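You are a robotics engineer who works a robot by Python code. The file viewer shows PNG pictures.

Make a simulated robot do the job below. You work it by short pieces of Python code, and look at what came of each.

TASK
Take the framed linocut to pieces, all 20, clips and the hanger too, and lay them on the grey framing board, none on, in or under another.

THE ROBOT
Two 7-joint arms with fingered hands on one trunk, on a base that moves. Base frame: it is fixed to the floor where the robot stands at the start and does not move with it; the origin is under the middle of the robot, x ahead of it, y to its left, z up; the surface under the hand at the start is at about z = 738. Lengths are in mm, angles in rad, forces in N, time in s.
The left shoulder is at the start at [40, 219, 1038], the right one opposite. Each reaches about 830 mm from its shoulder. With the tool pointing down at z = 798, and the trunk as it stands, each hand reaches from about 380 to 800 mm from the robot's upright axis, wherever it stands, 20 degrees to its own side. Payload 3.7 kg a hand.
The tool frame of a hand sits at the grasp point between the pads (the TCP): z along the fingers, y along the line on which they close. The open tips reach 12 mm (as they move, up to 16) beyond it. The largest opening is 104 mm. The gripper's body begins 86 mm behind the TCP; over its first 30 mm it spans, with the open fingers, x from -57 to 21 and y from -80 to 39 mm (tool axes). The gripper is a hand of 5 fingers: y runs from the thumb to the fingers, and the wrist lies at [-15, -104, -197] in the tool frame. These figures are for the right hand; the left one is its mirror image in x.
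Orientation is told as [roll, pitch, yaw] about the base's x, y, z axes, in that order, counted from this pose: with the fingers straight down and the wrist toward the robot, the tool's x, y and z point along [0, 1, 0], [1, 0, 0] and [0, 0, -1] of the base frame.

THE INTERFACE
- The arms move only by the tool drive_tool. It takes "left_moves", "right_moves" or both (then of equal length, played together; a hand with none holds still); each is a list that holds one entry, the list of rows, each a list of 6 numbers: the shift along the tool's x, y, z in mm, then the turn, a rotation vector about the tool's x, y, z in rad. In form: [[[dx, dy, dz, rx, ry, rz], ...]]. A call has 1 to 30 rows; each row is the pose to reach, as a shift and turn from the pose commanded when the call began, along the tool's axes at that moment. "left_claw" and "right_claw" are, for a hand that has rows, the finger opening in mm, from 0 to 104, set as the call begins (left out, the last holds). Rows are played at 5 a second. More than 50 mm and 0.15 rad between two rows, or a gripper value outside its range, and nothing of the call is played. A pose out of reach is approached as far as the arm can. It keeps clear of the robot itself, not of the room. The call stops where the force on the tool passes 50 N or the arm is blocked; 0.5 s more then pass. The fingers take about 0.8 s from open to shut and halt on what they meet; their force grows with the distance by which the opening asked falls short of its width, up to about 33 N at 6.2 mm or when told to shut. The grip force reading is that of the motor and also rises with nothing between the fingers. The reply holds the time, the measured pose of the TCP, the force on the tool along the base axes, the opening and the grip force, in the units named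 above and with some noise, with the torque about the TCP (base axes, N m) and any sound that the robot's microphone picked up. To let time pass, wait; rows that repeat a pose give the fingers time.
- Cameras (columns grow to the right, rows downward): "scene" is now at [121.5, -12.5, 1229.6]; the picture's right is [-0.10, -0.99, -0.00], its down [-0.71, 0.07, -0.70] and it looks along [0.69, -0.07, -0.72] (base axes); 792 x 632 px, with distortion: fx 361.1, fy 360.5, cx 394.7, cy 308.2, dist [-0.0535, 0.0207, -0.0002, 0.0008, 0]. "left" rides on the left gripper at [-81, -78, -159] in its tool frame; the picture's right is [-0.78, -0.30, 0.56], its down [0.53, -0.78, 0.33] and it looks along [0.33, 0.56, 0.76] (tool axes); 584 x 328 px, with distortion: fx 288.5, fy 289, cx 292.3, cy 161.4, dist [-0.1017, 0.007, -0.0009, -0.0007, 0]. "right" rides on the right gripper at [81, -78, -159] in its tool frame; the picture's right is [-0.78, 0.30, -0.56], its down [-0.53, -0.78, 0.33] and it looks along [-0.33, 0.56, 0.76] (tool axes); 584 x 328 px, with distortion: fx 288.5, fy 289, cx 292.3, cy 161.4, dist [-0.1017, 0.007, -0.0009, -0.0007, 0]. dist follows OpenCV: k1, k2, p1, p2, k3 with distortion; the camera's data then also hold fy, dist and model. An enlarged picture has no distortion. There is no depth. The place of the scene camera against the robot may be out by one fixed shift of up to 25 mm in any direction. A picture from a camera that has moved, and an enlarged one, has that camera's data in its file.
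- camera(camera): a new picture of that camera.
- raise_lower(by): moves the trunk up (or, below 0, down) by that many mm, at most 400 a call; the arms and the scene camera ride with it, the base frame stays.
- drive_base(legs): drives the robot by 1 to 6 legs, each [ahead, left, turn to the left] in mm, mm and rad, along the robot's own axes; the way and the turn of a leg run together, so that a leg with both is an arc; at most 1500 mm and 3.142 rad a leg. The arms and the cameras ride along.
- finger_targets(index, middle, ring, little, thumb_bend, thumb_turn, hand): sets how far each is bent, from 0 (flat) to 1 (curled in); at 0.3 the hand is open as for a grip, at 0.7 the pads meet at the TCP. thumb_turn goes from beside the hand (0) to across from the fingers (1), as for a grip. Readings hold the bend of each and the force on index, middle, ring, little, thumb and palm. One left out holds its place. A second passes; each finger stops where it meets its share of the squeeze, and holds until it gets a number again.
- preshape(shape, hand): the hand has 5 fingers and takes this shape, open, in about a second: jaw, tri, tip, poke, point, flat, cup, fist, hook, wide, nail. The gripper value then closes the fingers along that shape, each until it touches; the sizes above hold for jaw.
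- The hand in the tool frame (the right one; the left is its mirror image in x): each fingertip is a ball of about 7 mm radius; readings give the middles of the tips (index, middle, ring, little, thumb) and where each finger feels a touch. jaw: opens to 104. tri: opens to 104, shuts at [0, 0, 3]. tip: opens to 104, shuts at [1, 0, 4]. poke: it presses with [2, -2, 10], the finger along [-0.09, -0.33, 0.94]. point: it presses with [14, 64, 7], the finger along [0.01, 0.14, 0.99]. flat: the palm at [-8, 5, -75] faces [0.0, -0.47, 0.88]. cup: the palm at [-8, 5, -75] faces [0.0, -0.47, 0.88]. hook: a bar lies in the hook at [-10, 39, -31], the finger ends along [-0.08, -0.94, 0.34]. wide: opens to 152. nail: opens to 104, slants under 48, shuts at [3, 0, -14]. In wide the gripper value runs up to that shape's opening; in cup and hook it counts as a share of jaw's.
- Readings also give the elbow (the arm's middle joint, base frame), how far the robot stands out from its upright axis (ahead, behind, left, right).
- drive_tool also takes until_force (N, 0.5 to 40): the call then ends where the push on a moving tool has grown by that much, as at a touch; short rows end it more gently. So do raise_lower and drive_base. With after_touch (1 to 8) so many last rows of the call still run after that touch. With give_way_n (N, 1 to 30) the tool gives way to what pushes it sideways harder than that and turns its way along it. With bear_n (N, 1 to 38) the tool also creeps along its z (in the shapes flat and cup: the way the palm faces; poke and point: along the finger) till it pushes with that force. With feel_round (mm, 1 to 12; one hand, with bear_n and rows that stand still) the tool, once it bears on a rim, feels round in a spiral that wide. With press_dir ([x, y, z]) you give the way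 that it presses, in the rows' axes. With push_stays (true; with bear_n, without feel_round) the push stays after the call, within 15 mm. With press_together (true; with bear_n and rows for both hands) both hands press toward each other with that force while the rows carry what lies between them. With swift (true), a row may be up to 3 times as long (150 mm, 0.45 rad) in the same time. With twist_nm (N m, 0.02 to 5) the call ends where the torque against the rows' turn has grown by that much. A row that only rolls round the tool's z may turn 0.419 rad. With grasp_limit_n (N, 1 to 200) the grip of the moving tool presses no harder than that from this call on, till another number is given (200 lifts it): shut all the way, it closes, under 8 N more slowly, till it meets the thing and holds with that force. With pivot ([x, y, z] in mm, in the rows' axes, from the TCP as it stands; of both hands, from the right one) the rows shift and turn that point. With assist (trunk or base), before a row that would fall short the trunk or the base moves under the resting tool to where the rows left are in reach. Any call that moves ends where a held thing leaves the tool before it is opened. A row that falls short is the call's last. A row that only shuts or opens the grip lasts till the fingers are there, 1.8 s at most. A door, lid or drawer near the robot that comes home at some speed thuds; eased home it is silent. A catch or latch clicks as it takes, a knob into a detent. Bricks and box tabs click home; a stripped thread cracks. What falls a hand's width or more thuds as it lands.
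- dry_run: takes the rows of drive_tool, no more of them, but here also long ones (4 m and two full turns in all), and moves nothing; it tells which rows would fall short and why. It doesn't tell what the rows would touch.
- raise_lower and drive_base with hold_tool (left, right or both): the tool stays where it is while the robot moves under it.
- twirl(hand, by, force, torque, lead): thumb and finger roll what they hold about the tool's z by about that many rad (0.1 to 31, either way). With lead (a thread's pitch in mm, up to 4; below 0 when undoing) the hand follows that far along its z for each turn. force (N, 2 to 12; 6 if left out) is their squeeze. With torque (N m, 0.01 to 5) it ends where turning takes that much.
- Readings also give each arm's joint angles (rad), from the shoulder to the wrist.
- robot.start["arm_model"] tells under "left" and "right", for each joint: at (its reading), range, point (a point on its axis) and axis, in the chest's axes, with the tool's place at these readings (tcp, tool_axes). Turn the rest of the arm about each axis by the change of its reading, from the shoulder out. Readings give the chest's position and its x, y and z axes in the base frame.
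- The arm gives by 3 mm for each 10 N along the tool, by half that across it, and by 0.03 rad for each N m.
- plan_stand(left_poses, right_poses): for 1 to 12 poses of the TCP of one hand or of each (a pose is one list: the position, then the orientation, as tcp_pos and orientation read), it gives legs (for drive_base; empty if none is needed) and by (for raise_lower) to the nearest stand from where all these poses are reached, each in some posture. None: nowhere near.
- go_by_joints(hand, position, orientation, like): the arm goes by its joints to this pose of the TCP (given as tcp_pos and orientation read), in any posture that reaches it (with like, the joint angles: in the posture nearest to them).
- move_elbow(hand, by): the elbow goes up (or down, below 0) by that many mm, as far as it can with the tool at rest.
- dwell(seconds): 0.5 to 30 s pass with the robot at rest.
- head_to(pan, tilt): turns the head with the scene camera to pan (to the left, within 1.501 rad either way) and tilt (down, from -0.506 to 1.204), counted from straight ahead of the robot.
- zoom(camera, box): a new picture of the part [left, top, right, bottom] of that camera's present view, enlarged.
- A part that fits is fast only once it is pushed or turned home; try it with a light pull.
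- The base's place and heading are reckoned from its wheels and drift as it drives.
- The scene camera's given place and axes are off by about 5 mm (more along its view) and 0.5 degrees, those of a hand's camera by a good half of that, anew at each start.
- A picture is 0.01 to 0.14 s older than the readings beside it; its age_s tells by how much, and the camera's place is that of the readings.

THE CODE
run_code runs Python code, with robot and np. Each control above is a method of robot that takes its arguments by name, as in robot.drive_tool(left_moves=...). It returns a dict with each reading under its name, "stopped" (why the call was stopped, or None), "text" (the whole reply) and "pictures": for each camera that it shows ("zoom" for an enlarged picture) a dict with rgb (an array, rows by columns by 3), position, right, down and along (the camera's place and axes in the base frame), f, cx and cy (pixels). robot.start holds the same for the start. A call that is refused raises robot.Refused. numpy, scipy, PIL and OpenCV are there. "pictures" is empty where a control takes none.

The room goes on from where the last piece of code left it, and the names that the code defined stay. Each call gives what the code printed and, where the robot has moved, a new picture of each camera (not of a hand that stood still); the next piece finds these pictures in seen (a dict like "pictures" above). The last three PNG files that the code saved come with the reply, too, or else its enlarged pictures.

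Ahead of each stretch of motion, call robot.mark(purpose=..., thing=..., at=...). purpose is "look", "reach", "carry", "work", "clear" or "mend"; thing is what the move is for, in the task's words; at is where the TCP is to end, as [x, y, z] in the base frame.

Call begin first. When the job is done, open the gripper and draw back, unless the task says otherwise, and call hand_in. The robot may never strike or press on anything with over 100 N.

Request:
begin()

```text
The code runs in /workdir/runs/start0.
clock: 0.0
left_tcp_pos: [590.5, -2.5, 1051.0]
left_orientation: [0.001, 0.003, 0.0]
left_ft_force: [0.1, 0.0, 0.1]
left_ft_torque: [0.01, 0.04, 0.02]
left_opening: 103.8
left_gripper_force: 0.0
left_shape: jaw
left_bend: [0.3, 0.3, 0.3, 0.3, 0.3, 0.97]
left_finger forces: [0.0, 0.1, 0.0, 0.0, 0.0, 0.0]
left_fingertips: [[-6.0, 57.4, 3.0], [11.4, 59.0, 4.6], [27.7, 60.1, 0.3], [43.2, 56.4, -19.5], [-0.2, -59.2, 2.5]]
left_joint angles: [1.644, 0.026, -0.883, 1.159, 0.75, -1.834, 0.808]
left_elbow: [355.9, 212.8, 1073.9]
right_tcp_pos: [384.5, -364.6, 1091.1]
right_orientation: [0.002, 0.001, 0.0]
right_ft_force: [0.7, 0.5, 0.5]
right_ft_torque: [-0.02, -0.01, 0.01]
right_opening: 103.8
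right_gripper_force: 0.0
right_shape: jaw
right_bend: [0.3, 0.3, 0.3, 0.3, 0.3, 0.97]
right_finger forces: [0.1, 0.0, 0.1, 0.1, 0.1, 0.1]
right_fingertips: [[6.1, 57.7, 3.0], [-10.7, 58.4, 4.0], [-28.0, 59.6, 0.1], [-43.5, 57.2, -18.5], [0.0, -58.9, 2.6]]
right_joint angles: [0.185, 2.04, 0.377, 1.927, 1.927, -1.314, 0.503]
right_elbow: [27.8, -497.5, 1190.8]
trunk travel left (down, up): [-275.0, 196.0]
robot x, y, heading: [-1.2, -2.5, 0.001]
stands out: [666.0, 409.0, 286.0, 578.0]
chest position: [0.9, -1.9, 1037.4]
chest axes: [[1.0, 0.0, -0.0012], [0.0, 1.0, 0.0019], [0.0012, -0.0019, 1.0]]
head pan, tilt: [-0.101, 0.799]
at 0 s; pictures: scene, right, left
```

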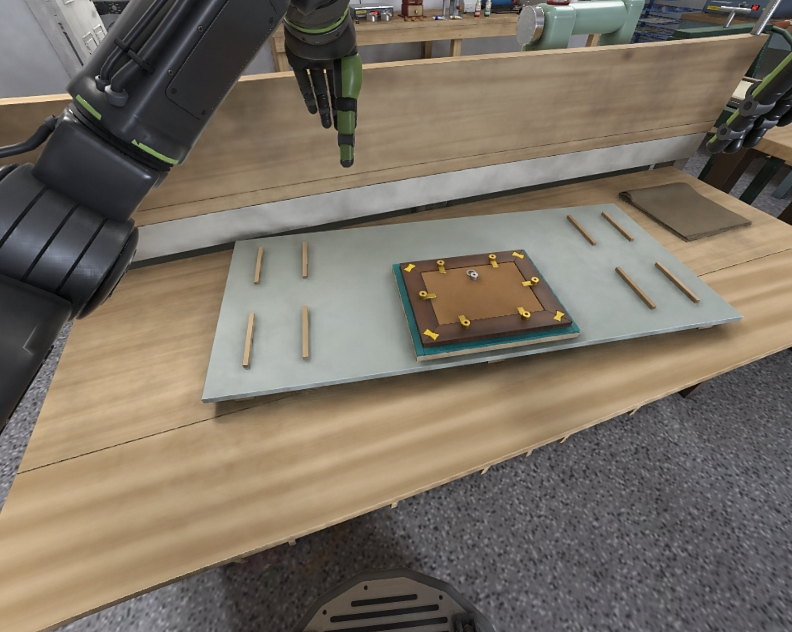

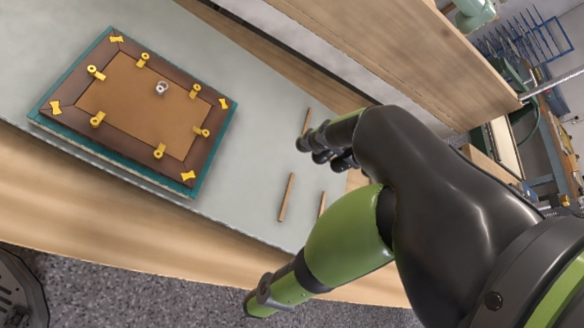

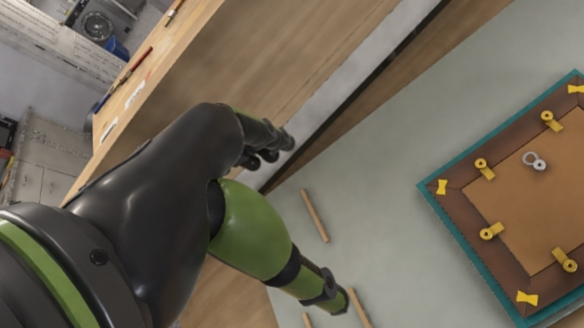

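```python
print(robot.start.keys())
print(robot.start['arm_model'])
z=robot.zoom(camera='scene',box=[380,230,590,380])
z2=robot.zoom(camera='right',box=[20,20,260,210])
z3=robot.zoom(camera='left',box=[404,60,584,328])
for k,v in robot.start['pictures'].items():
    print(k,{a:b for a,b in v.items() if a!='rgb'})
print({a:b for a,b in z['pictures']['zoom'].items() if a!='rgb'}, z['pictures']['zoom']['rgb'].shape)
```

```text
dict_keys(['stopped', 'text', 'clock', 'left_tcp_pos', 'left_orientation', 'left_ft_force', 'left_ft_torque', 'left_opening', 'left_gripper_force', 'left_shape', 'left_bend', 'left_finger forces', 'left_fingertips', 'left_joint angles', 'left_elbow', 'right_tcp_pos', 'right_orientation', 'right_ft_force', 'right_ft_torque', 'right_opening', 'right_gripper_force', 'right_shape', 'right_bend', 'right_finger forces', 'right_fingertips', 'right_joint angles', 'right_elbow', 'trunk travel left (down, up)', 'robot x, y, heading', 'stands out', 'chest position', 'chest axes', 'head pan, tilt', 'pictures', 'arm_model'])
{'left': {'at': [1.64358, 0.02635, -0.88366, 1.1582, 0.75119, -1.83399, 0.80791], 'range': [[-1.15192, 2.96706], [-0.40143, 2.56563], [-2.56563, 2.56563], [0.03491, 2.51327], [-2.86234, 2.86234], [-2.00713, 2.00713], [-3.00197, 3.00197]], 'point': [[38.7, 152.6, 0.3], [38.7, 221.1, 0.2], [133.6, 223.6, 7.2], [354.4, 214.0, 36.3], [408.1, 155.5, 89.9], [482.8, 16.8, 211.7], [516.0, 16.7, 167.8]], 'axis': [[0.0, -1.0, 0.0019], [-0.0738, 0.0019, 0.9973], [-0.9969, -0.0264, -0.0738], [0.0737, -0.6355, -0.7685], [-0.3753, 0.6963, -0.6118], [-0.5767, -0.6922, -0.4339], [-0.6029, 0.0023, 0.7978]], 'slides': [False, False, False, False, False, False, False], 'tcp': [587.5, 1.3, 14.7], 'tool_axes': [[0.0, 1.0, -0.0028], [1.0, 0.0, 0.0014], [0.0014, -0.0028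, -1.0]]}, 'right': {'at': [0.18535, 2.04064, 0.37629, 1.92702, 1.92719, -1.31441, 0.50335], 'range': [[-1.15192, 2.96706], [-0.40143, 2.56563], [-2.56563, 2.56563], [0.03491, 2.51327], [-2.86234, 2.86234], [-2.00713, 2.00713], [-3.00197, 3.00197]], 'point': [[38.7, -148.7, 0.9], [38.7, -217.2, 1.0], [30.8, -302.0, 43.5], [29.2, -496.4, 152.6], [111.2, -468.1, 193.2], [276.3, -375.1, 254.4], [309.4, -375.2, 210.5]], 'axis': [[0.0, -1.0, 0.0019], [-0.9827, -0.0003, -0.1854], [-0.0839, -0.8908, 0.4465], [-0.5148, 0.4224, 0.746], [0.8289, 0.4674, 0.3073], [0.3848, -0.8752, 0.2933], [0.6029, -0.0023, -0.7978]], 'slides': [False, False, False, False, False, False, False], 'tcp': [381.0, -360.6, 57.2], 'tool_axes': [[0.0001, 1.0, -0.0028], [1.0, -0.0001, 0.0014], [0.0014, -0.0028, -1.0]]}}
scene {'position': array([ 121.5,  -12.5, 1229.6]), 'right': array([-0.1014, -0.9948, -0.0017]), 'down': array([-0.7145,  0.074 , -0.6957]), 'along': array([ 0.6923, -0.0693, -0.7183]), 'f': 361.1, 'cx': 394.7, 'cy': 308.2, 'fy': 360.5, 'dist': array([-0.0535,  0.0207, -0.0002,  0.0008,  0.    ]), 'model': 'radial', 'age_s': 0.031}
right {'position': array([ 304.4, -284.5, 1253.5]), 'right': array([ 0.2971, -0.7765,  0.5557]), 'down': array([-0.7773, -0.5346, -0.3315]), 'along': array([ 0.5546, -0.3334, -0.7624]), 'f': 288.5, 'cx': 292.3, 'cy': 161.4, 'fy': 289.0, 'dist': array([-0.1017,  0.007 , -0.0009, -0.0007,  0.    ]), 'model': 'radial', 'age_s': 0.04}
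left {'position': array([ 511.4,  -84.5, 1210. ]), 'right': array([-0.2966, -0.7762, -0.5563]), 'down': array([-0.7784,  0.534 , -0.3301]), 'along': array([ 0.5534,  0.3351, -0.7625]), 'f': 288.5, 'cx': 292.3, 'cy': 161.4, 'fy': 289.0, 'dist': array([-0.1017,  0.007 , -0.0009, -0.0007,  0.    ]), 'model': 'radial', 'age_s': 0.041}
{'position': array([ 121.5,  -12.5, 1229.6]), 'right': array([-0.1014, -0.9948, -0.0017]), 'down': array([-0.7145,  0.074 , -0.6957]), 'along': array([ 0.6923, -0.0693, -0.7183]), 'f': 1342.9, 'cx': 54.7, 'cy': 328.0, 'age_s': 0.031} (632, 792, 3)
at 0 s; pictures: 002_zoom.png, 003_zoom.png, 004_zoom.png
```

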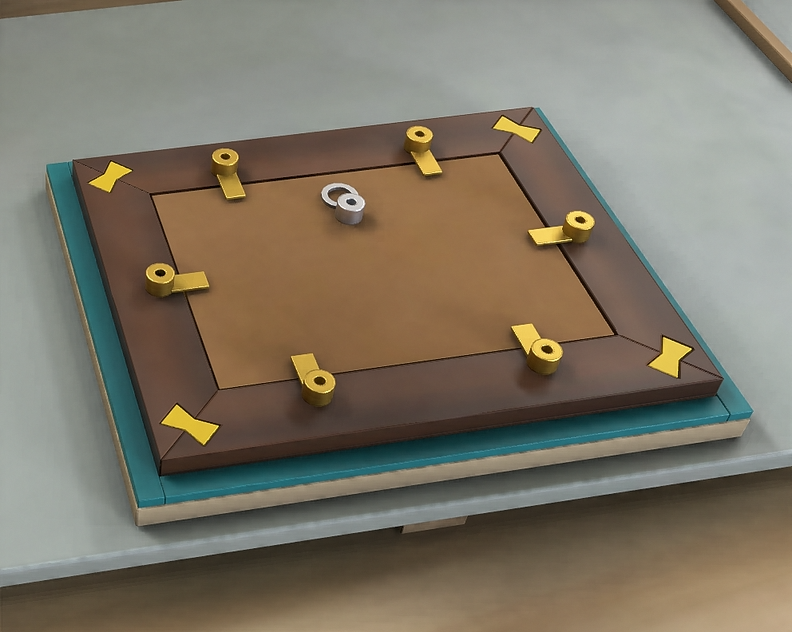

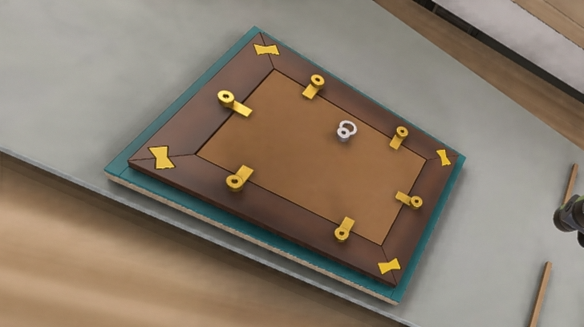

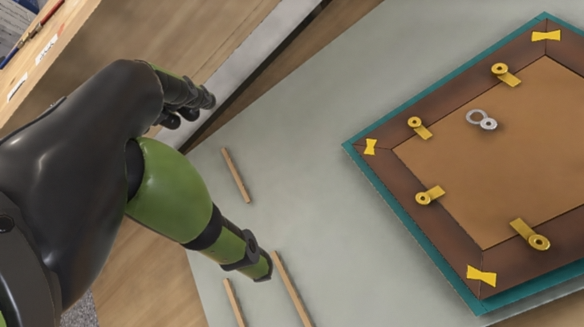

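```python
from PIL import Image
def zz(cam,box,name=None):
    z=robot.zoom(camera=cam,box=box)
    return z['pictures']['zoom']
a=zz('scene',[405,290,495,362])
b=zz('scene',[430,245,520,317])
c=zz('scene',[500,275,590,347])
```

```text
at 0 s; pictures: 005_zoom.png, 006_zoom.png, 007_zoom.png
```

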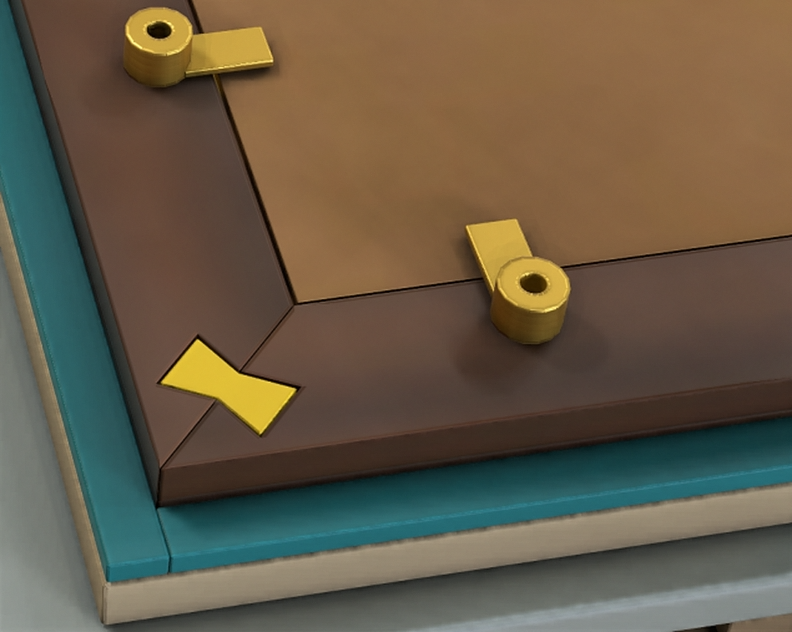

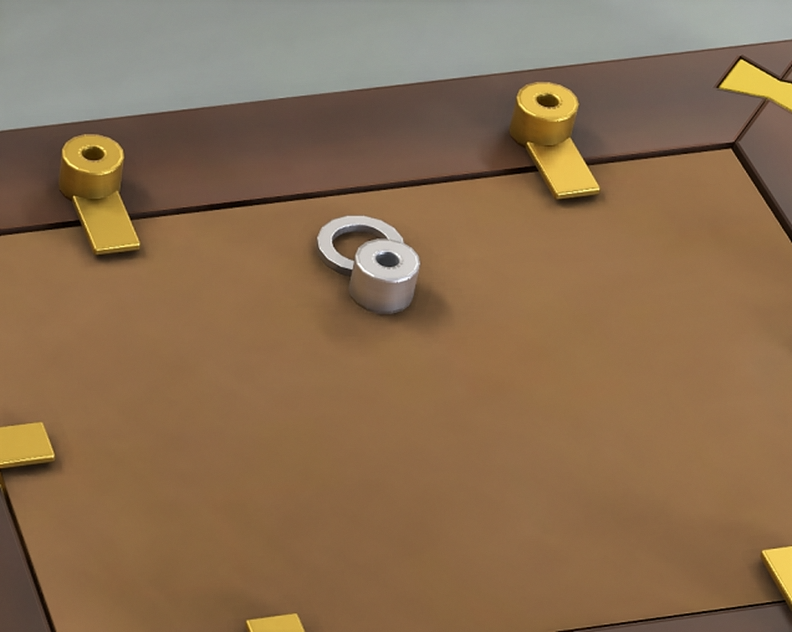

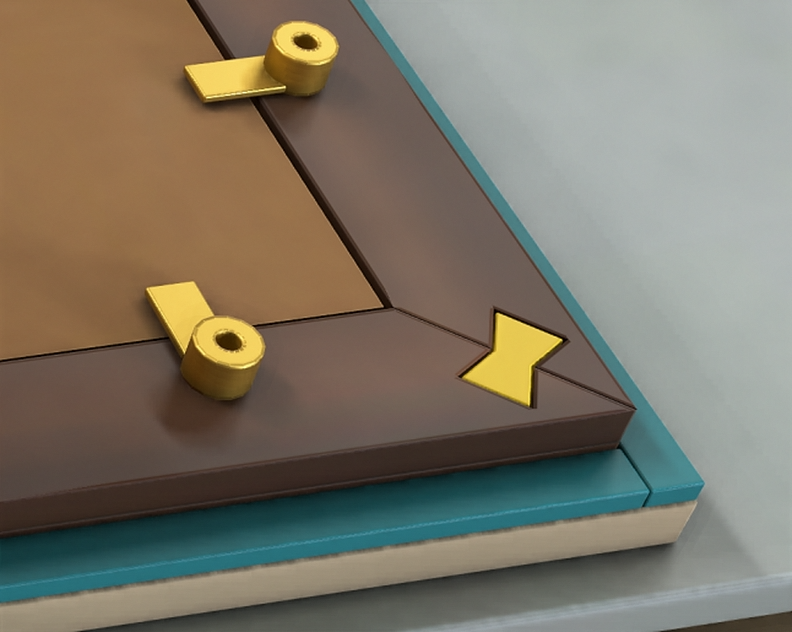

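```python
import cv2, pickle
def ray(p,u,v):
    f=p['f']; fy=p.get('fy',f)
    if 'dist' in p and p['dist'] is not None:
        K=np.array([[f,0,p['cx']],[0,fy,p['cy']],[0,0,1.]])
        x,y=cv2.undistortPointsIter(np.array([[[u,v]]],float),K,np.array(p['dist'],float),None,None,(3,50,1e-9))[0,0]
    else:
        x=(u-p['cx'])/f; y=(v-p['cy'])/fy
    d=np.array(p['along'])+x*np.array(p['right'])+y*np.array(p['down'])
    return np.array(p['position'],float), d/np.linalg.norm(d)
def onz(p,u,v,z):
    o,d=ray(p,u,v); return o+d*(z-o[2])/d[2]
def proj(p,P):
    P=np.atleast_2d(np.array(P,float))-p['position']
    X=P@p['right'];Y=P@p['down'];Z=P@p['along']
    x=X/Z;y=Y/Z
    if 'dist' in p and p['dist'] is not None:
        k1,k2,p1,p2,k3=p['dist'];r2=x*x+y*y
        s=1+k1*r2+k2*r2*r2+k3*r2**3
        x,y=x*s+2*p1*x*y+p2*(r2+2*x*x), y*s+p1*(r2+2*y*y)+2*p2*x*y
    return np.stack([p['f']*x+p['cx'],p.get('fy',p['f'])*y+p['cy']],-1)
def tri(*obs):
    A=np.zeros((3,3));b=np.zeros(3);rs=[]
    for p,u,v in obs:
        o,d=ray(p,u,v);M=np.eye(3)-np.outer(d,d);A+=M;b+=M@o;rs.append((o,M))
    X=np.linalg.solve(A,b)
    return X,[round(float(np.linalg.norm(M@(X-o))),2) for o,M in rs]
np.set_printoptions(precision=3,suppress=True,linewidth=160)
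ZR=zz('right',[20,20,250,205])
ZL=zz('left',[410,60,584,328])
ZS=zz('scene',[385,235,585,375])
for n,p in (('R',ZR),('L',ZL),('S',ZS)):
    print(n,p['rgb'].shape,p['f'])
    im=Image.fromarray(p['rgb']); 
    if n!='S': im=im.resize((im.width*2,im.height*2),Image.LANCZOS)
    im.save(f'z{n}.png')
```

```text
R (327, 584, 3) 446.1
L (327, 584, 3) 294.1
S (632, 792, 3) 1410.4
at 0 s; pictures: zR.png, zL.png, zS.png
```

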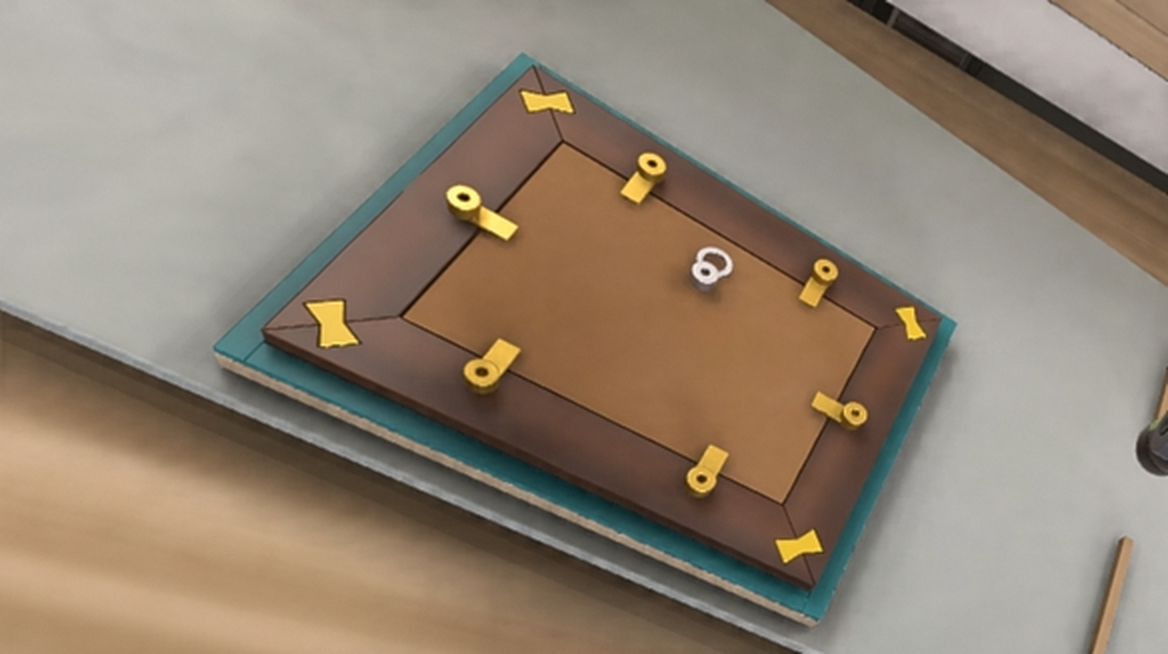

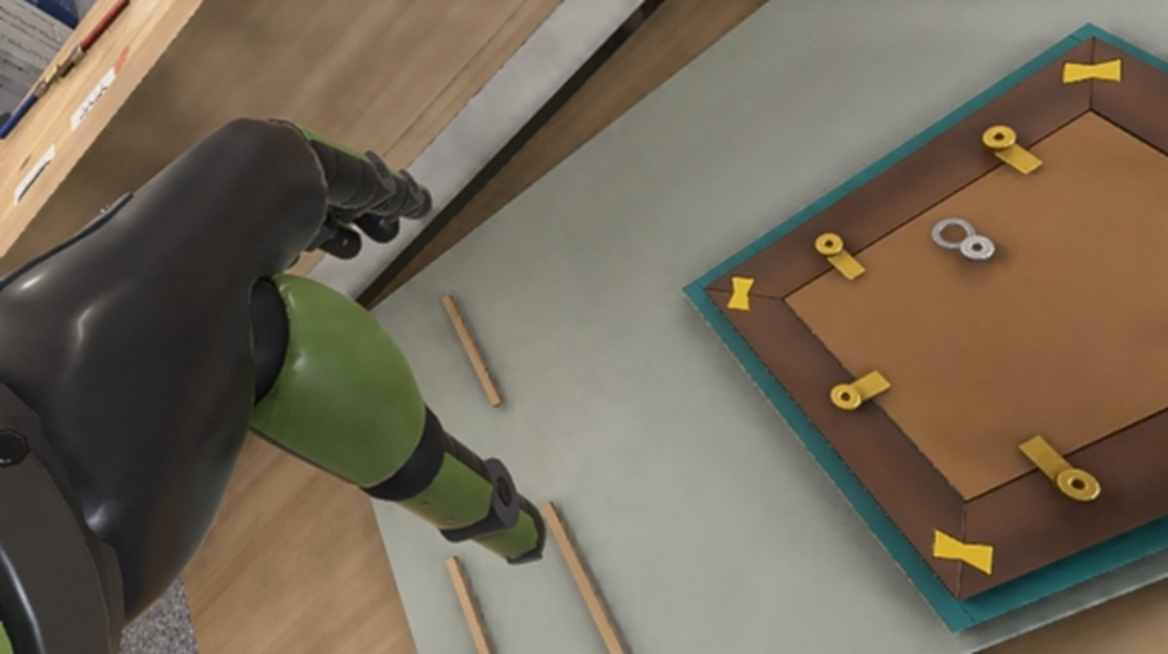

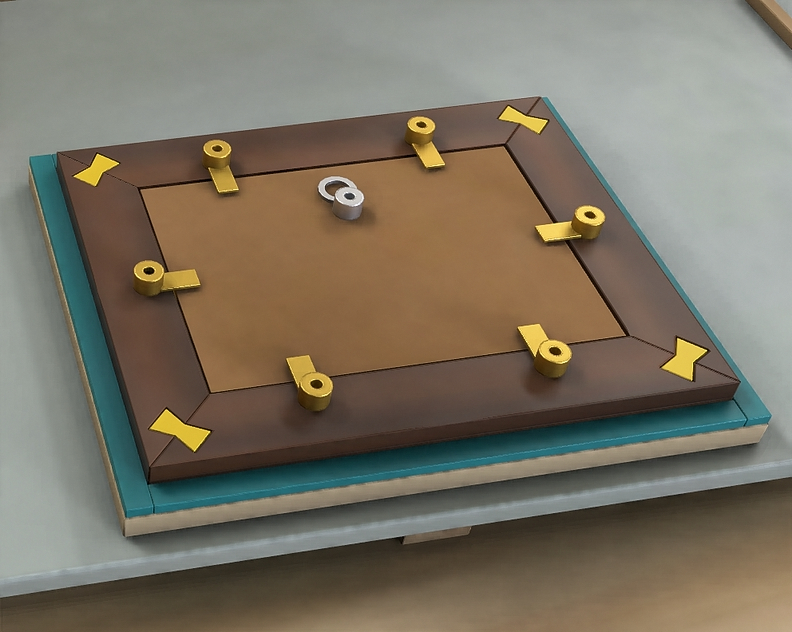

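```python
def h(u,v): return ((u+.5)/2-.5,(v+.5)/2-.5)
R={'cFL':(651,163),'cFR':(826,269),'cL':(463,197),'cNL':(482,372),'cNR':(701,479),'cR':(854,412),'H':(705,271),'kFL':(546,101),'kFR':(909,322),'kNL':(331,323),'kNR':(798,546),'iFL':(564,140),'iFR':(877,327),'iNL':(401,316),'iNR':(783,503),'oFL':(535,66),'oFR':(941,319),'oNL':(263,331),'oNR':(814,583)}
L={'cFL':(829,243),'cFR':(999,137),'cL':(845,397),'cNL':(1078,484),'H':(978,246),'kFL':(741,293),'kFR':(1092,71),'kNL':(963,551),'iFL':(783,298),'iFR':(1092,109),'iNL':(966,501),'oFL':(704,289),'oFR':(1093,37),'oNL':(959,598)}
S={'cFL':(217,148),'cFR':(421,125),'cL':(149,271),'cNL':(317,384),'cNR':(554,351),'cR':(590,215),'H':(349,196),'kFL':(97,169),'kFR':(524,119),'kNL':(180,429),'kNR':(686,359),'iFL':(138,187),'iFR':(506,144),'iNL':(210,393),'iNR':(631,335),'oFL':(57,152),'oFR':(541,97),'oNL':(151,467),'oNR':(740,380)}
for k in R:
    if k in L:
        X,e=tri((ZR,*h(*R[k])),(ZL,*h(*L[k])))
        X2,e2=tri((ZR,*h(*R[k])),(ZL,*h(*L[k])),(ZS,*S[k]))
        print(k,X,e,'|',X2,e2, onz(ZS,*S[k],X[2])-X)
    else:
        X,e=tri((ZR,*h(*R[k])),(ZS,*S[k]));print(k,'RS',X,e)
```

```text
cFL [ 630.63  -151.093  815.275] [0.15, 0.15] | [ 632.02  -150.064  812.761] [0.35, 1.64, 1.8] [-1.664  3.678 -0.   ]
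cFR [ 639.98  -249.125  813.092] [1.18, 1.18] | [ 640.334 -249.161  812.186] [1.36, 1.06, 0.35] [-1.214  0.829  0.   ]
cL [ 553.745 -107.92   813.835] [0.5, 0.5] | [ 554.985 -106.249  810.359] [0.3, 2.29, 2.26] [-2.329  4.712  0.   ]
cNL [ 485.157 -163.754  811.688] [0.61, 0.61] | [ 485.646 -162.832  808.538] [0.45, 1.97, 1.72] [-2.765  3.851  0.   ]
cNR RS [ 494.599 -262.403  807.103] [0.41, 0.41]
cR RS [ 571.627 -305.829  810.634] [1.1, 1.1]
H [ 593.671 -203.786  813.664] [0.07, 0.07] | [ 594.659 -203.353  810.954] [0.72, 1.27, 1.33] [-2.846  3.112  0.   ]
kFL [630.829 -96.007 807.656] [0.44, 0.44] | [632.85  -94.164 803.959] [0.26, 2.32, 2.35] [-2.11   4.864  0.   ]
kFR [ 650.346 -303.436  803.914] [1.01, 1.01] | [ 649.997 -303.96   804.004] [1.06, 1.29, 1.17] [-0.766 -1.628  0.   ]
kNL [ 474.271 -109.13   803.657] [1.24, 1.24] | [ 474.973 -107.141  799.582] [0.47, 3.13, 2.71] [-2.677  5.607  0.   ]
kNR RS [ 491.834 -319.202  799.881] [1.31, 1.31]
iFL [ 616.942 -113.988  807.13 ] [0.01, 0.01] | [ 619.044 -112.05   803.032] [0.81, 2.46, 2.74] [-2.442  5.609  0.   ]
iFR [ 632.899 -289.527  804.189] [1.49, 1.49] | [ 633.018 -289.958  803.323] [1.69, 1.4, 0.69] [-1.712 -0.124  0.   ]
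iNL [ 492.414 -123.999  803.633] [0.84, 0.84] | [ 493.185 -122.312  799.294] [0.55, 2.72, 2.39] [-3.4    5.234  0.   ]
iNR RS [ 507.647 -301.585  800.256] [1.71, 1.71]
oFL [645.252 -79.75  806.643] [0.46, 0.46] | [647.57  -77.456 803.155] [1.22, 2.41, 3.03] [-0.824  5.673  0.   ]
oFR [ 667.571 -318.238  802.144] [1.55, 1.55] | [ 666.797 -318.565  803.258] [1.28, 2.07, 1.32] [ 0.718 -2.598  0.   ]
oNL [457.855 -95.369 802.256] [1.42, 1.42] | [458.436 -93.121 797.917] [0.6, 3.39, 2.86] [-2.787  5.913  0.   ]
oNR RS [ 478.286 -335.81   800.262] [1.66, 1.66]
at 0 s; pictures: none, as the robot has not moved
```

```python
ZA=zz('scene',[180,220,420,412])
ZB=zz('scene',[530,180,770,372])
ZC=zz('scene',[190,330,310,426])
```

```text
at 0 s; pictures: 011_zoom.png, 012_zoom.png, 013_zoom.png
```

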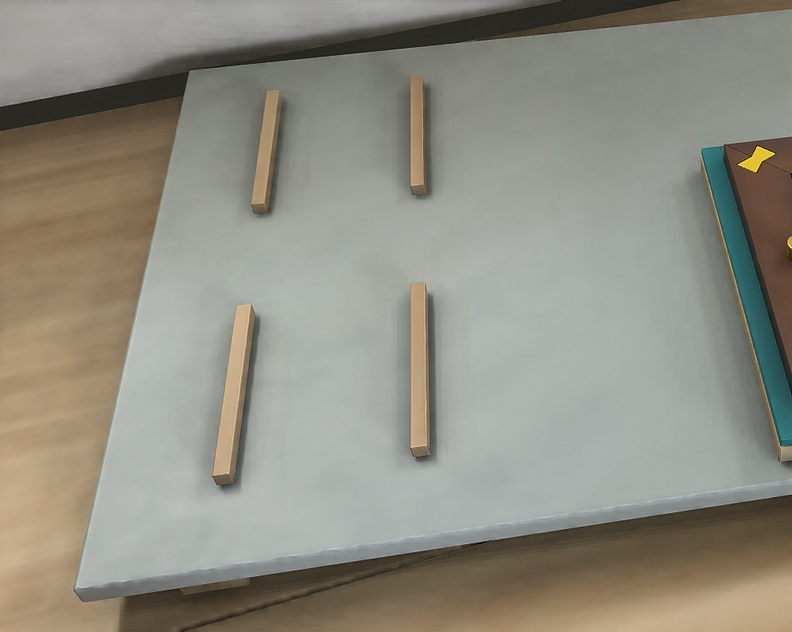

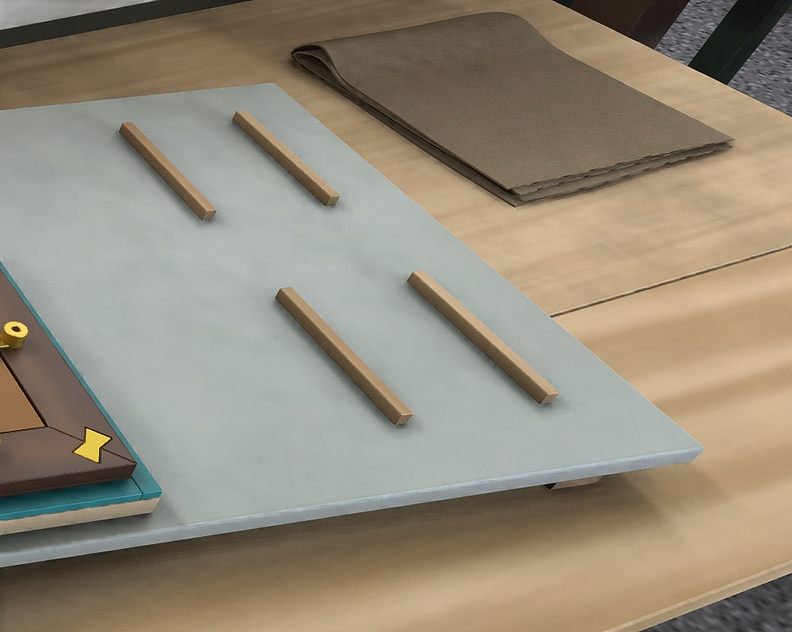

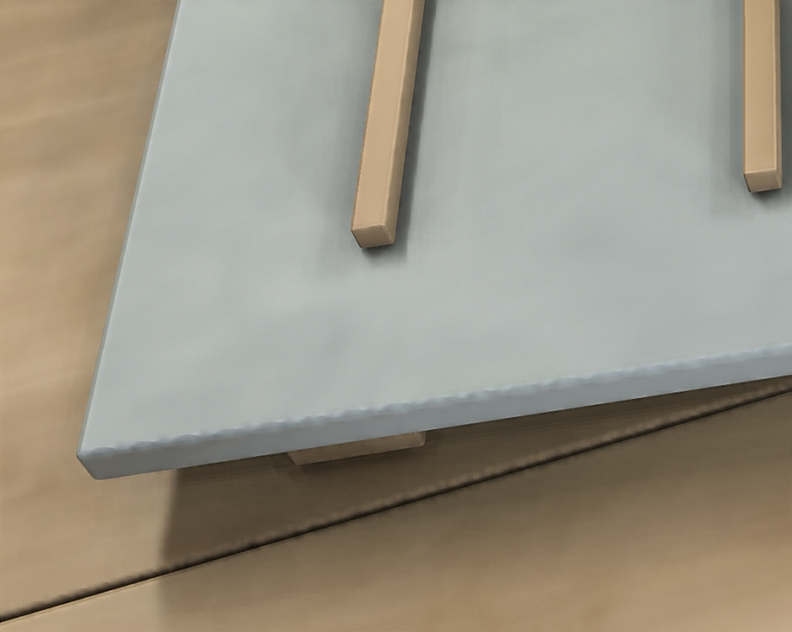

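```python
from scipy.optimize import least_squares
from scipy.spatial.transform import Rotation as Rot
def adj(p,d):
    q=dict(p); Rm=Rot.from_rotvec(d[3:]).as_matrix()
    q['position']=np.array(p['position'])+d[:3]
    for k in('right','down','along'): q[k]=Rm@np.array(p[k])
    return q
keys=list(R)
def unpack(x):
    cams=[x[0:6],x[6:12],x[12:18]]; zt,zh,zH=x[18:21]
    P={}
    for i,k in enumerate(keys):
        z=zh if k[0]=='c' else zH if k=='H' else zt
        P[k]=np.r_[x[21+2*i:23+2*i],z]
    return cams,P
def res(x):
    cams,P=unpack(x); r=[]
    for p,d,O,f,s in((ZR,cams[0],R,h,.5),(ZL,cams[1],L,h,.5),(ZS,cams[2],S,lambda u,v:(u,v),1.)):
        q=adj(p,d)
        for k,uv in O.items(): r+=list((proj(q,P[k])[0]-f(*uv))/s)
    r+=list(cams[0][:3]/2.)+list(cams[0][3:]/.005)+list(cams[1][:3]/2.)+list(cams[1][3:]/.005)+list(cams[2][:3]/12.)+list(cams[2][3:]/.008)
    for a in 'io':
        r+=list((P[a+'FL']+P[a+'NR']-P[a+'FR']-P[a+'NL'])[:2]/.5)
        r.append((np.linalg.norm(P[a+'FL']-P[a+'NR'])-np.linalg.norm(P[a+'FR']-P[a+'NL']))/.5)
    return np.array(r)
x0=np.r_[np.zeros(18),803,812,812,np.concatenate([onz(ZS,*S[k],805)[:2] for k in keys])]
s=least_squares(res,x0); cams,P=unpack(s.x)
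print(s.cost,cams); 
for k in P: print(k,P[k])
cov=np.linalg.inv(s.jac.T@s.jac); print(np.sqrt(np.diag(cov))[18:25])
for a in 'oi': print([np.linalg.norm(P[a+u]-P[a+v]) for u,v in(('FL','FR'),('NL','NR'),('FL','NL'),('FR','NR'))])
dS=cams[2]
C=np.mean([P['o'+k] for k in('FL','FR','NL','NR')],0); e=(P['oFL']+P['oNL']-P['oFR']-P['oNR']); th=np.arctan2(-e[0],e[1]); print(C,th)
def topview(p,z,c,w,hh,sc,th=0):
    # picture with up = board x, left = board y
    vv,uu=np.mgrid[0:int(hh*sc),0:int(w*sc)]
    a=(hh*sc/2-vv)/sc; b=(w*sc/2-uu)/sc
    X=c[0]+a*np.cos(th)-b*np.sin(th); Y=c[1]+a*np.sin(th)+b*np.cos(th)
    uv=proj(p,np.stack([X.ravel(),Y.ravel(),np.full(X.size,z)],1)).astype(np.float32).reshape(X.shape+(2,))
    return cv2.remap(p['rgb'],uv[...,0],uv[...,1],cv2.INTER_CUBIC)
Image.fromarray(topview(adj(ZS,dS),P['oFL'][2],C,300,250,3.5,th)).save('top.png')
S0=robot.start['pictures']
ims=[]
for p,d in((S0['scene'],dS),(S0['right'],cams[0]),(S0['left'],cams[1])):
    ims.append(topview(adj(p,d),770,C+[50,0,0],1200,500,0.9,th))
Image.fromarray(np.vstack(ims)).save('top2.png')
```

```text
21.706728834579028 [array([ 0.527, -1.394, -2.625,  0.   ,  0.004, -0.004]), array([-0.687,  1.684,  2.885, -0.002, -0.002, -0.002]), array([  5.761, -10.447,  -9.361,   0.002,   0.001,   0.008])]
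cFL [ 633.951 -152.397  806.392]
cFR [ 642.012 -251.978  806.392]
cL [ 555.143 -108.477  806.392]
cNL [ 484.889 -164.935  806.392]
cNR [ 493.175 -263.953  806.392]
cR [ 571.754 -307.84   806.392]
H [ 595.367 -205.818  806.009]
kFL [634.8   -96.14  797.592]
kFR [ 652.212 -307.327  797.592]
kNL [ 474.233 -109.362  797.592]
kNR [ 491.424 -320.565  797.592]
iFL [ 620.262 -114.219  797.592]
iFR [ 634.641 -292.968  797.592]
iNL [ 492.428 -124.551  797.592]
iNR [ 507.011 -303.308  797.592]
oFL [649.106 -79.663 797.592]
oFR [ 668.961 -321.52   797.592]
oNL [457.556 -95.504 797.592]
oNR [ 477.923 -337.25   797.592]
[5.437 5.321 5.354 3.636 1.973 3.732 2.084]
[np.float64(242.6711936587547), np.float64(242.60276526802394), np.float64(192.20403451744767), np.float64(191.68480406060075)]
[np.float64(179.32694024069392), np.float64(179.35163749422327), np.float64(128.25141930543134), np.float64(128.04854142494727)]
[ 563.387 -208.484  797.592] 0.08298198118751693
at 0 s; pictures: top.png, top2.png
```

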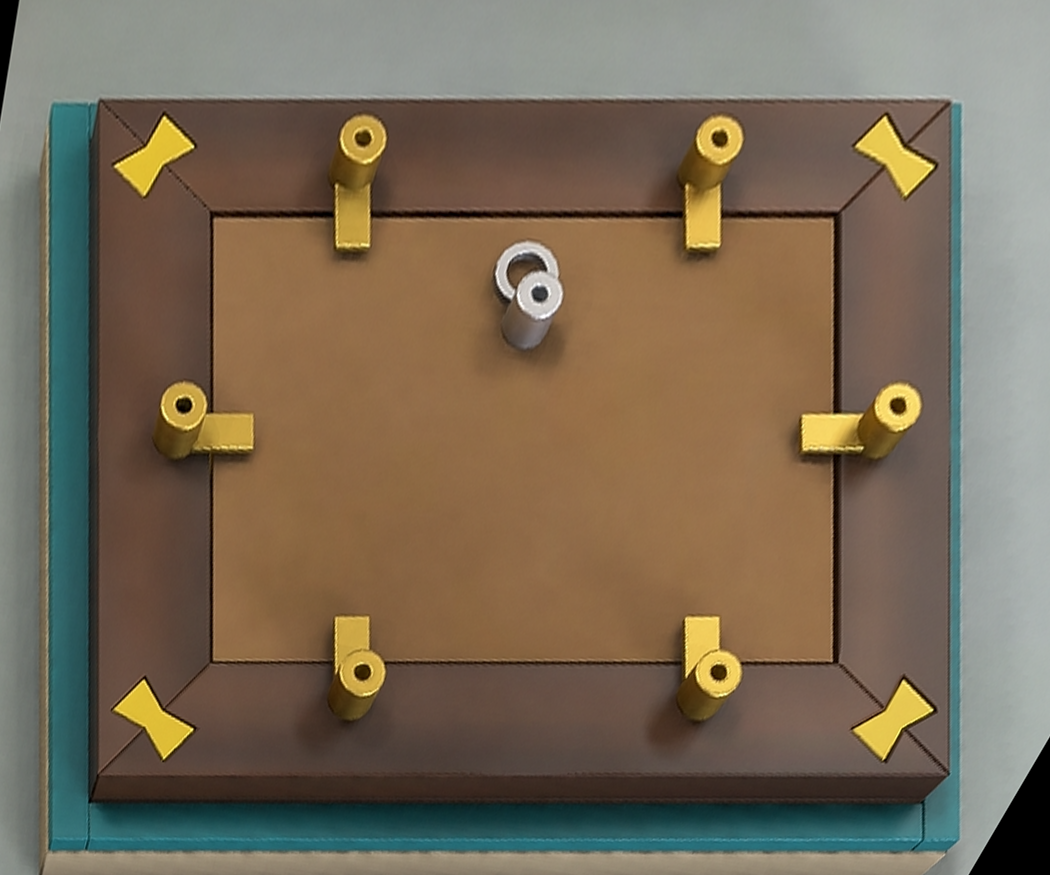

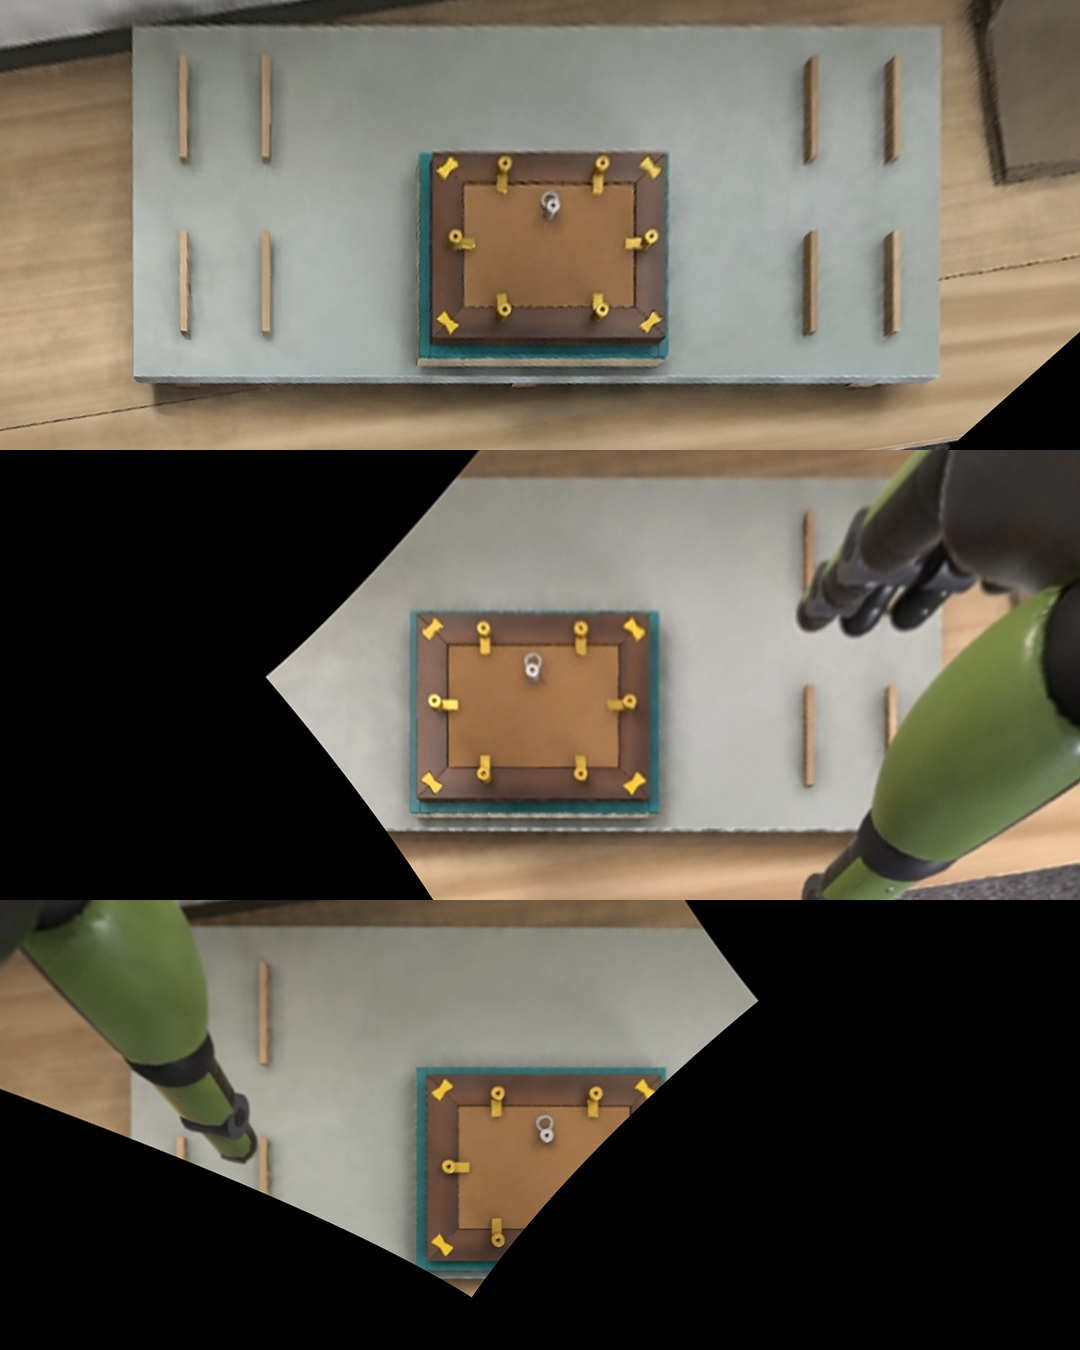

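```python
Sc=adj(S0['scene'],dS)
for uv in[(20,626),(290,540),(483,466),(632,406),(790,344)]: print('bench edge',onz(Sc,*uv,738))
for uv in[(295,632),(330,590),(390,571),(450,585),(490,625)]: print('base',onz(Sc,*uv,250),onz(Sc,*uv,100))
for uv in[(160,258),(420,208),(660,166)]: print('back',onz(Sc,*uv,738))
Image.fromarray(topview(Sc,738,[500,-200],1800,1100,0.6,0)).save('top.png')
import inspect
print([m for m in dir(robot) if not m.startswith('_')])
print(robot.plan_stand(left_poses=[[563,-208,800,0,0,0.083],[530,140,790,0,0,.083],[700,160,790,0,0,.083]],right_poses=[[563,-208,800,0,0,0.083],[590,-555,790,0,0,.083],[770,-540,790,0,0,.083]]))
```

```text
bench edge [178.651 358.798 738.   ]
bench edge [229.478  91.795 738.   ]
bench edge [ 292.487 -153.134  738.   ]
bench edge [ 354.742 -397.991  738.   ]
bench edge [ 438.637 -739.412  738.   ]
base [165.976 181.732 250.   ] [171.962 213.376 100.   ]
base [229.395 112.209 250.   ] [245.185 133.104 100.   ]
base [252.104 -20.08  250.   ] [271.405 -19.636 100.   ]
base [ 214.207 -147.851  250.   ] [ 227.649 -167.161  100.   ]
base [ 140.041 -216.458  250.   ] [ 142.017 -246.375  100.   ]
back [795.833 437.389 738.   ]
back [ 940.348 -162.129  738.   ]
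back [1126.296 -944.734  738.   ]
['Refused', 'start']
{'stopped': None, 'text': 'legs: [[150.0, -225.0, 0.0]]\nby: 0.0', 'legs': [[150.0, -225.0, 0.0]], 'by': 0.0, 'pictures': {}}
at 0 s; pictures: scene, top.png
```

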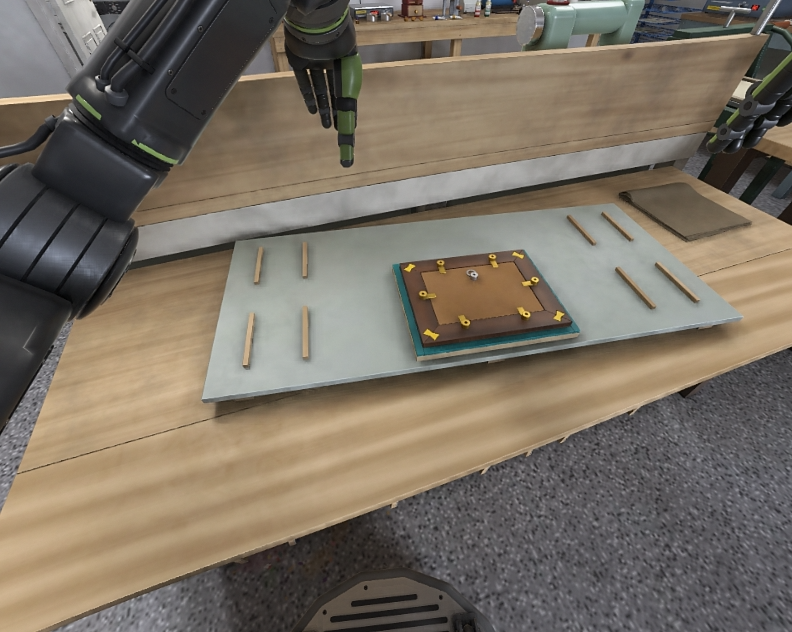

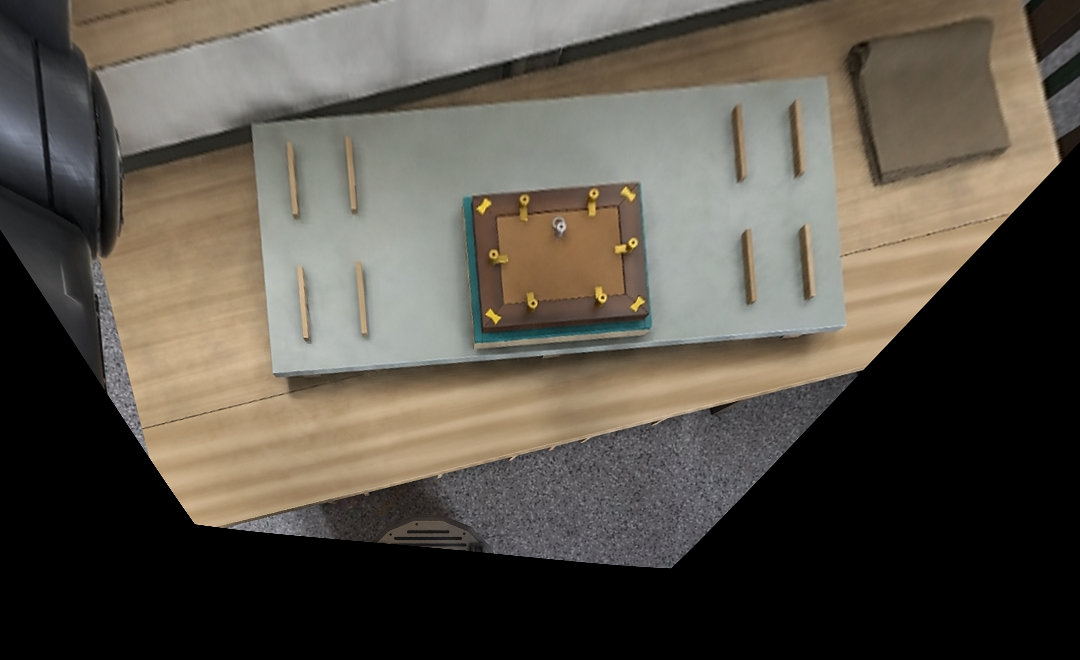

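```python
R0=np.array([[0,1,0],[1,0,0],[0,0,-1.]]).T
def Rof(o): return Rot.from_euler('xyz',o).as_matrix()@R0
def oof(Rm): return Rot.from_matrix(Rm@R0.T).as_euler('xyz')
AM=robot.start['arm_model']
def fk(hand,q,full=False):
    m=AM[hand]; T=np.eye(4); pts=[]
    for i in range(7):
        a=np.array(m['axis'][i]);a=a/np.linalg.norm(a);p=np.array(m['point'][i])
        pts.append(T[:3,:3]@p+T[:3,3])
        Rm=Rot.from_rotvec(a*(q[i]-m['at'][i])).as_matrix()
        Ti=np.eye(4);Ti[:3,:3]=Rm;Ti[:3,3]=p-Rm@p;T=T@Ti
    p=T[:3,:3]@np.array(m['tcp'])+T[:3,3];Rm=T[:3,:3]@np.array(m['tool_axes']).T
    return (p,Rm,pts) if full else (p,Rm)
def ik(hand,p,Rm,q0=None):
    rg=np.array(AM[hand]['range']); lo=rg[:,0]+.05; hi=rg[:,1]-.05
    best=None
    for qq in ([q0] if q0 is not None else [AM[hand]['at'],[.6,.9,0,1.5,1.2,-1,.5],[1,.5,-.8,1.3,.75,-1.2,.8]]):
        def f(q):
            a,b=fk(hand,q); return np.r_[(a-p)/100,Rot.from_matrix(b@Rm.T).as_rotvec(),0.003*(q-qq)]
        s=least_squares(f,np.clip(qq,lo+1e-3,hi-1e-3),bounds=(lo,hi),max_nfev=40)
        e=np.linalg.norm(s.fun[:6])
        if best is None or e<best[0]: best=(e,s.x)
        if e<.003:break
    return best
import time
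t=time.time()
for (u,v) in[(-75,50),(-75,-50),(0,100),(0,-100),(75,50),(75,-50),(180,0),(180,-350),(0,-350),(0,-200)]:
    print((u,v),[(y,round(ik('right',np.array([500+u,v,805-1037.]),Rof([0,0,y]))[0],2)) for y in(-.8,0,.8,1.57,2.2)])
print(time.time()-t)
```

```text
(-75, 50) [(-0.8, np.float64(0.0)), (0, np.float64(0.0)), (0.8, np.float64(0.0)), (1.57, np.float64(0.0)), (2.2, np.float64(0.0))]
(-75, -50) [(-0.8, np.float64(0.0)), (0, np.float64(0.0)), (0.8, np.float64(0.0)), (1.57, np.float64(0.0)), (2.2, np.float64(0.0))]
(0, 100) [(-0.8, np.float64(0.0)), (0, np.float64(0.0)), (0.8, np.float64(0.0)), (1.57, np.float64(0.0)), (2.2, np.float64(0.0))]
(0, -100) [(-0.8, np.float64(0.0)), (0, np.float64(0.0)), (0.8, np.float64(0.0)), (1.57, np.float64(0.0)), (2.2, np.float64(0.0))]
(75, 50) [(-0.8, np.float64(0.0)), (0, np.float64(0.0)), (0.8, np.float64(0.0)), (1.57, np.float64(0.0)), (2.2, np.float64(0.12))]
(75, -50) [(-0.8, np.float64(0.0)), (0, np.float64(0.0)), (0.8, np.float64(0.0)), (1.57, np.float64(0.0)), (2.2, np.float64(0.03))]
(180, 0) [(-0.8, np.float64(0.06)), (0, np.float64(0.0)), (0.8, np.float64(0.0)), (1.57, np.float64(0.23)), (2.2, np.float64(0.49))]
(180, -350) [(-0.8, np.float64(0.0)), (0, np.float64(0.0)), (0.8, np.float64(0.04)), (1.57, np.float64(0.36)), (2.2, np.float64(0.56))]
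(0, -350) [(-0.8, np.float64(0.0)), (0, np.float64(0.0)), (0.8, np.float64(0.0)), (1.57, np.float64(0.0)), (2.2, np.float64(0.0))]
(0, -200) [(-0.8, np.float64(0.0)), (0, np.float64(0.0)), (0.8, np.float64(0.0)), (1.57, np.float64(0.0)), (2.2, np.float64(0.0))]
10.15434980392456
at 0 s; pictures: none, as the robot has not moved
```

```python
robot.mark(purpose='reach',thing='framed linocut',at=[655,-200,1051])
ST=robot.drive_base(legs=[[56,-250,0.082]])
print(ST['text'])
```

```text
clock: 2.4
left_tcp_pos: [656.5, -198.9, 1049.9]
left_orientation: [0.003, 0.002, 0.078]
left_ft_force: [-0.3, -0.3, 0.5]
left_ft_torque: [0.0, -0.01, -0.01]
left_opening: 103.8
left_gripper_force: 0.0
left_shape: jaw
left_bend: [0.3, 0.3, 0.3, 0.3, 0.3, 0.97]
left_finger forces: [0.1, 0.0, 0.0, 0.1, 0.0, 0.0]
left_fingertips: [[-6.0, 57.4, 3.0], [11.4, 59.0, 4.6], [27.7, 60.1, 0.3], [43.2, 56.4, -19.5], [-0.2, -59.2, 2.5]]
left_joint angles: [1.644, 0.024, -0.885, 1.154, 0.75, -1.834, 0.806]
left_elbow: [405.4, -2.6, 1073.8]
right_tcp_pos: [479.8, -576.8, 1090.3]
right_orientation: [0.005, 0.002, 0.081]
right_ft_force: [-0.2, -0.2, 0.5]
right_ft_torque: [0.0, 0.01, -0.01]
right_opening: 103.8
right_gripper_force: 0.0
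right_shape: jaw
right_bend: [0.3, 0.3, 0.3, 0.3, 0.3, 0.97]
right_finger forces: [0.0, 0.0, 0.0, 0.0, 0.0, 0.0]
right_fingertips: [[6.1, 57.7, 3.0], [-10.7, 58.4, 4.0], [-28.0, 59.6, 0.1], [-43.5, 57.2, -18.5], [0.0, -58.9, 2.6]]
right_joint angles: [0.185, 2.04, 0.375, 1.925, 1.927, -1.314, 0.503]
right_elbow: [133.6, -735.4, 1194.1]
trunk travel left (down, up): [-275.0, 196.0]
robot x, y, heading: [71.6, -241.9, 0.081]
stands out: [666.0, 409.0, 285.0, 579.0]
chest position: [69.5, -244.9, 1037.8]
chest axes: [[0.9968, 0.08, -0.0013], [-0.08, 0.9968, 0.0026], [0.0015, -0.0025, 1.0]]
head pan, tilt: [-0.101, 0.799]
at 2 s; pictures: scene, right, left
```

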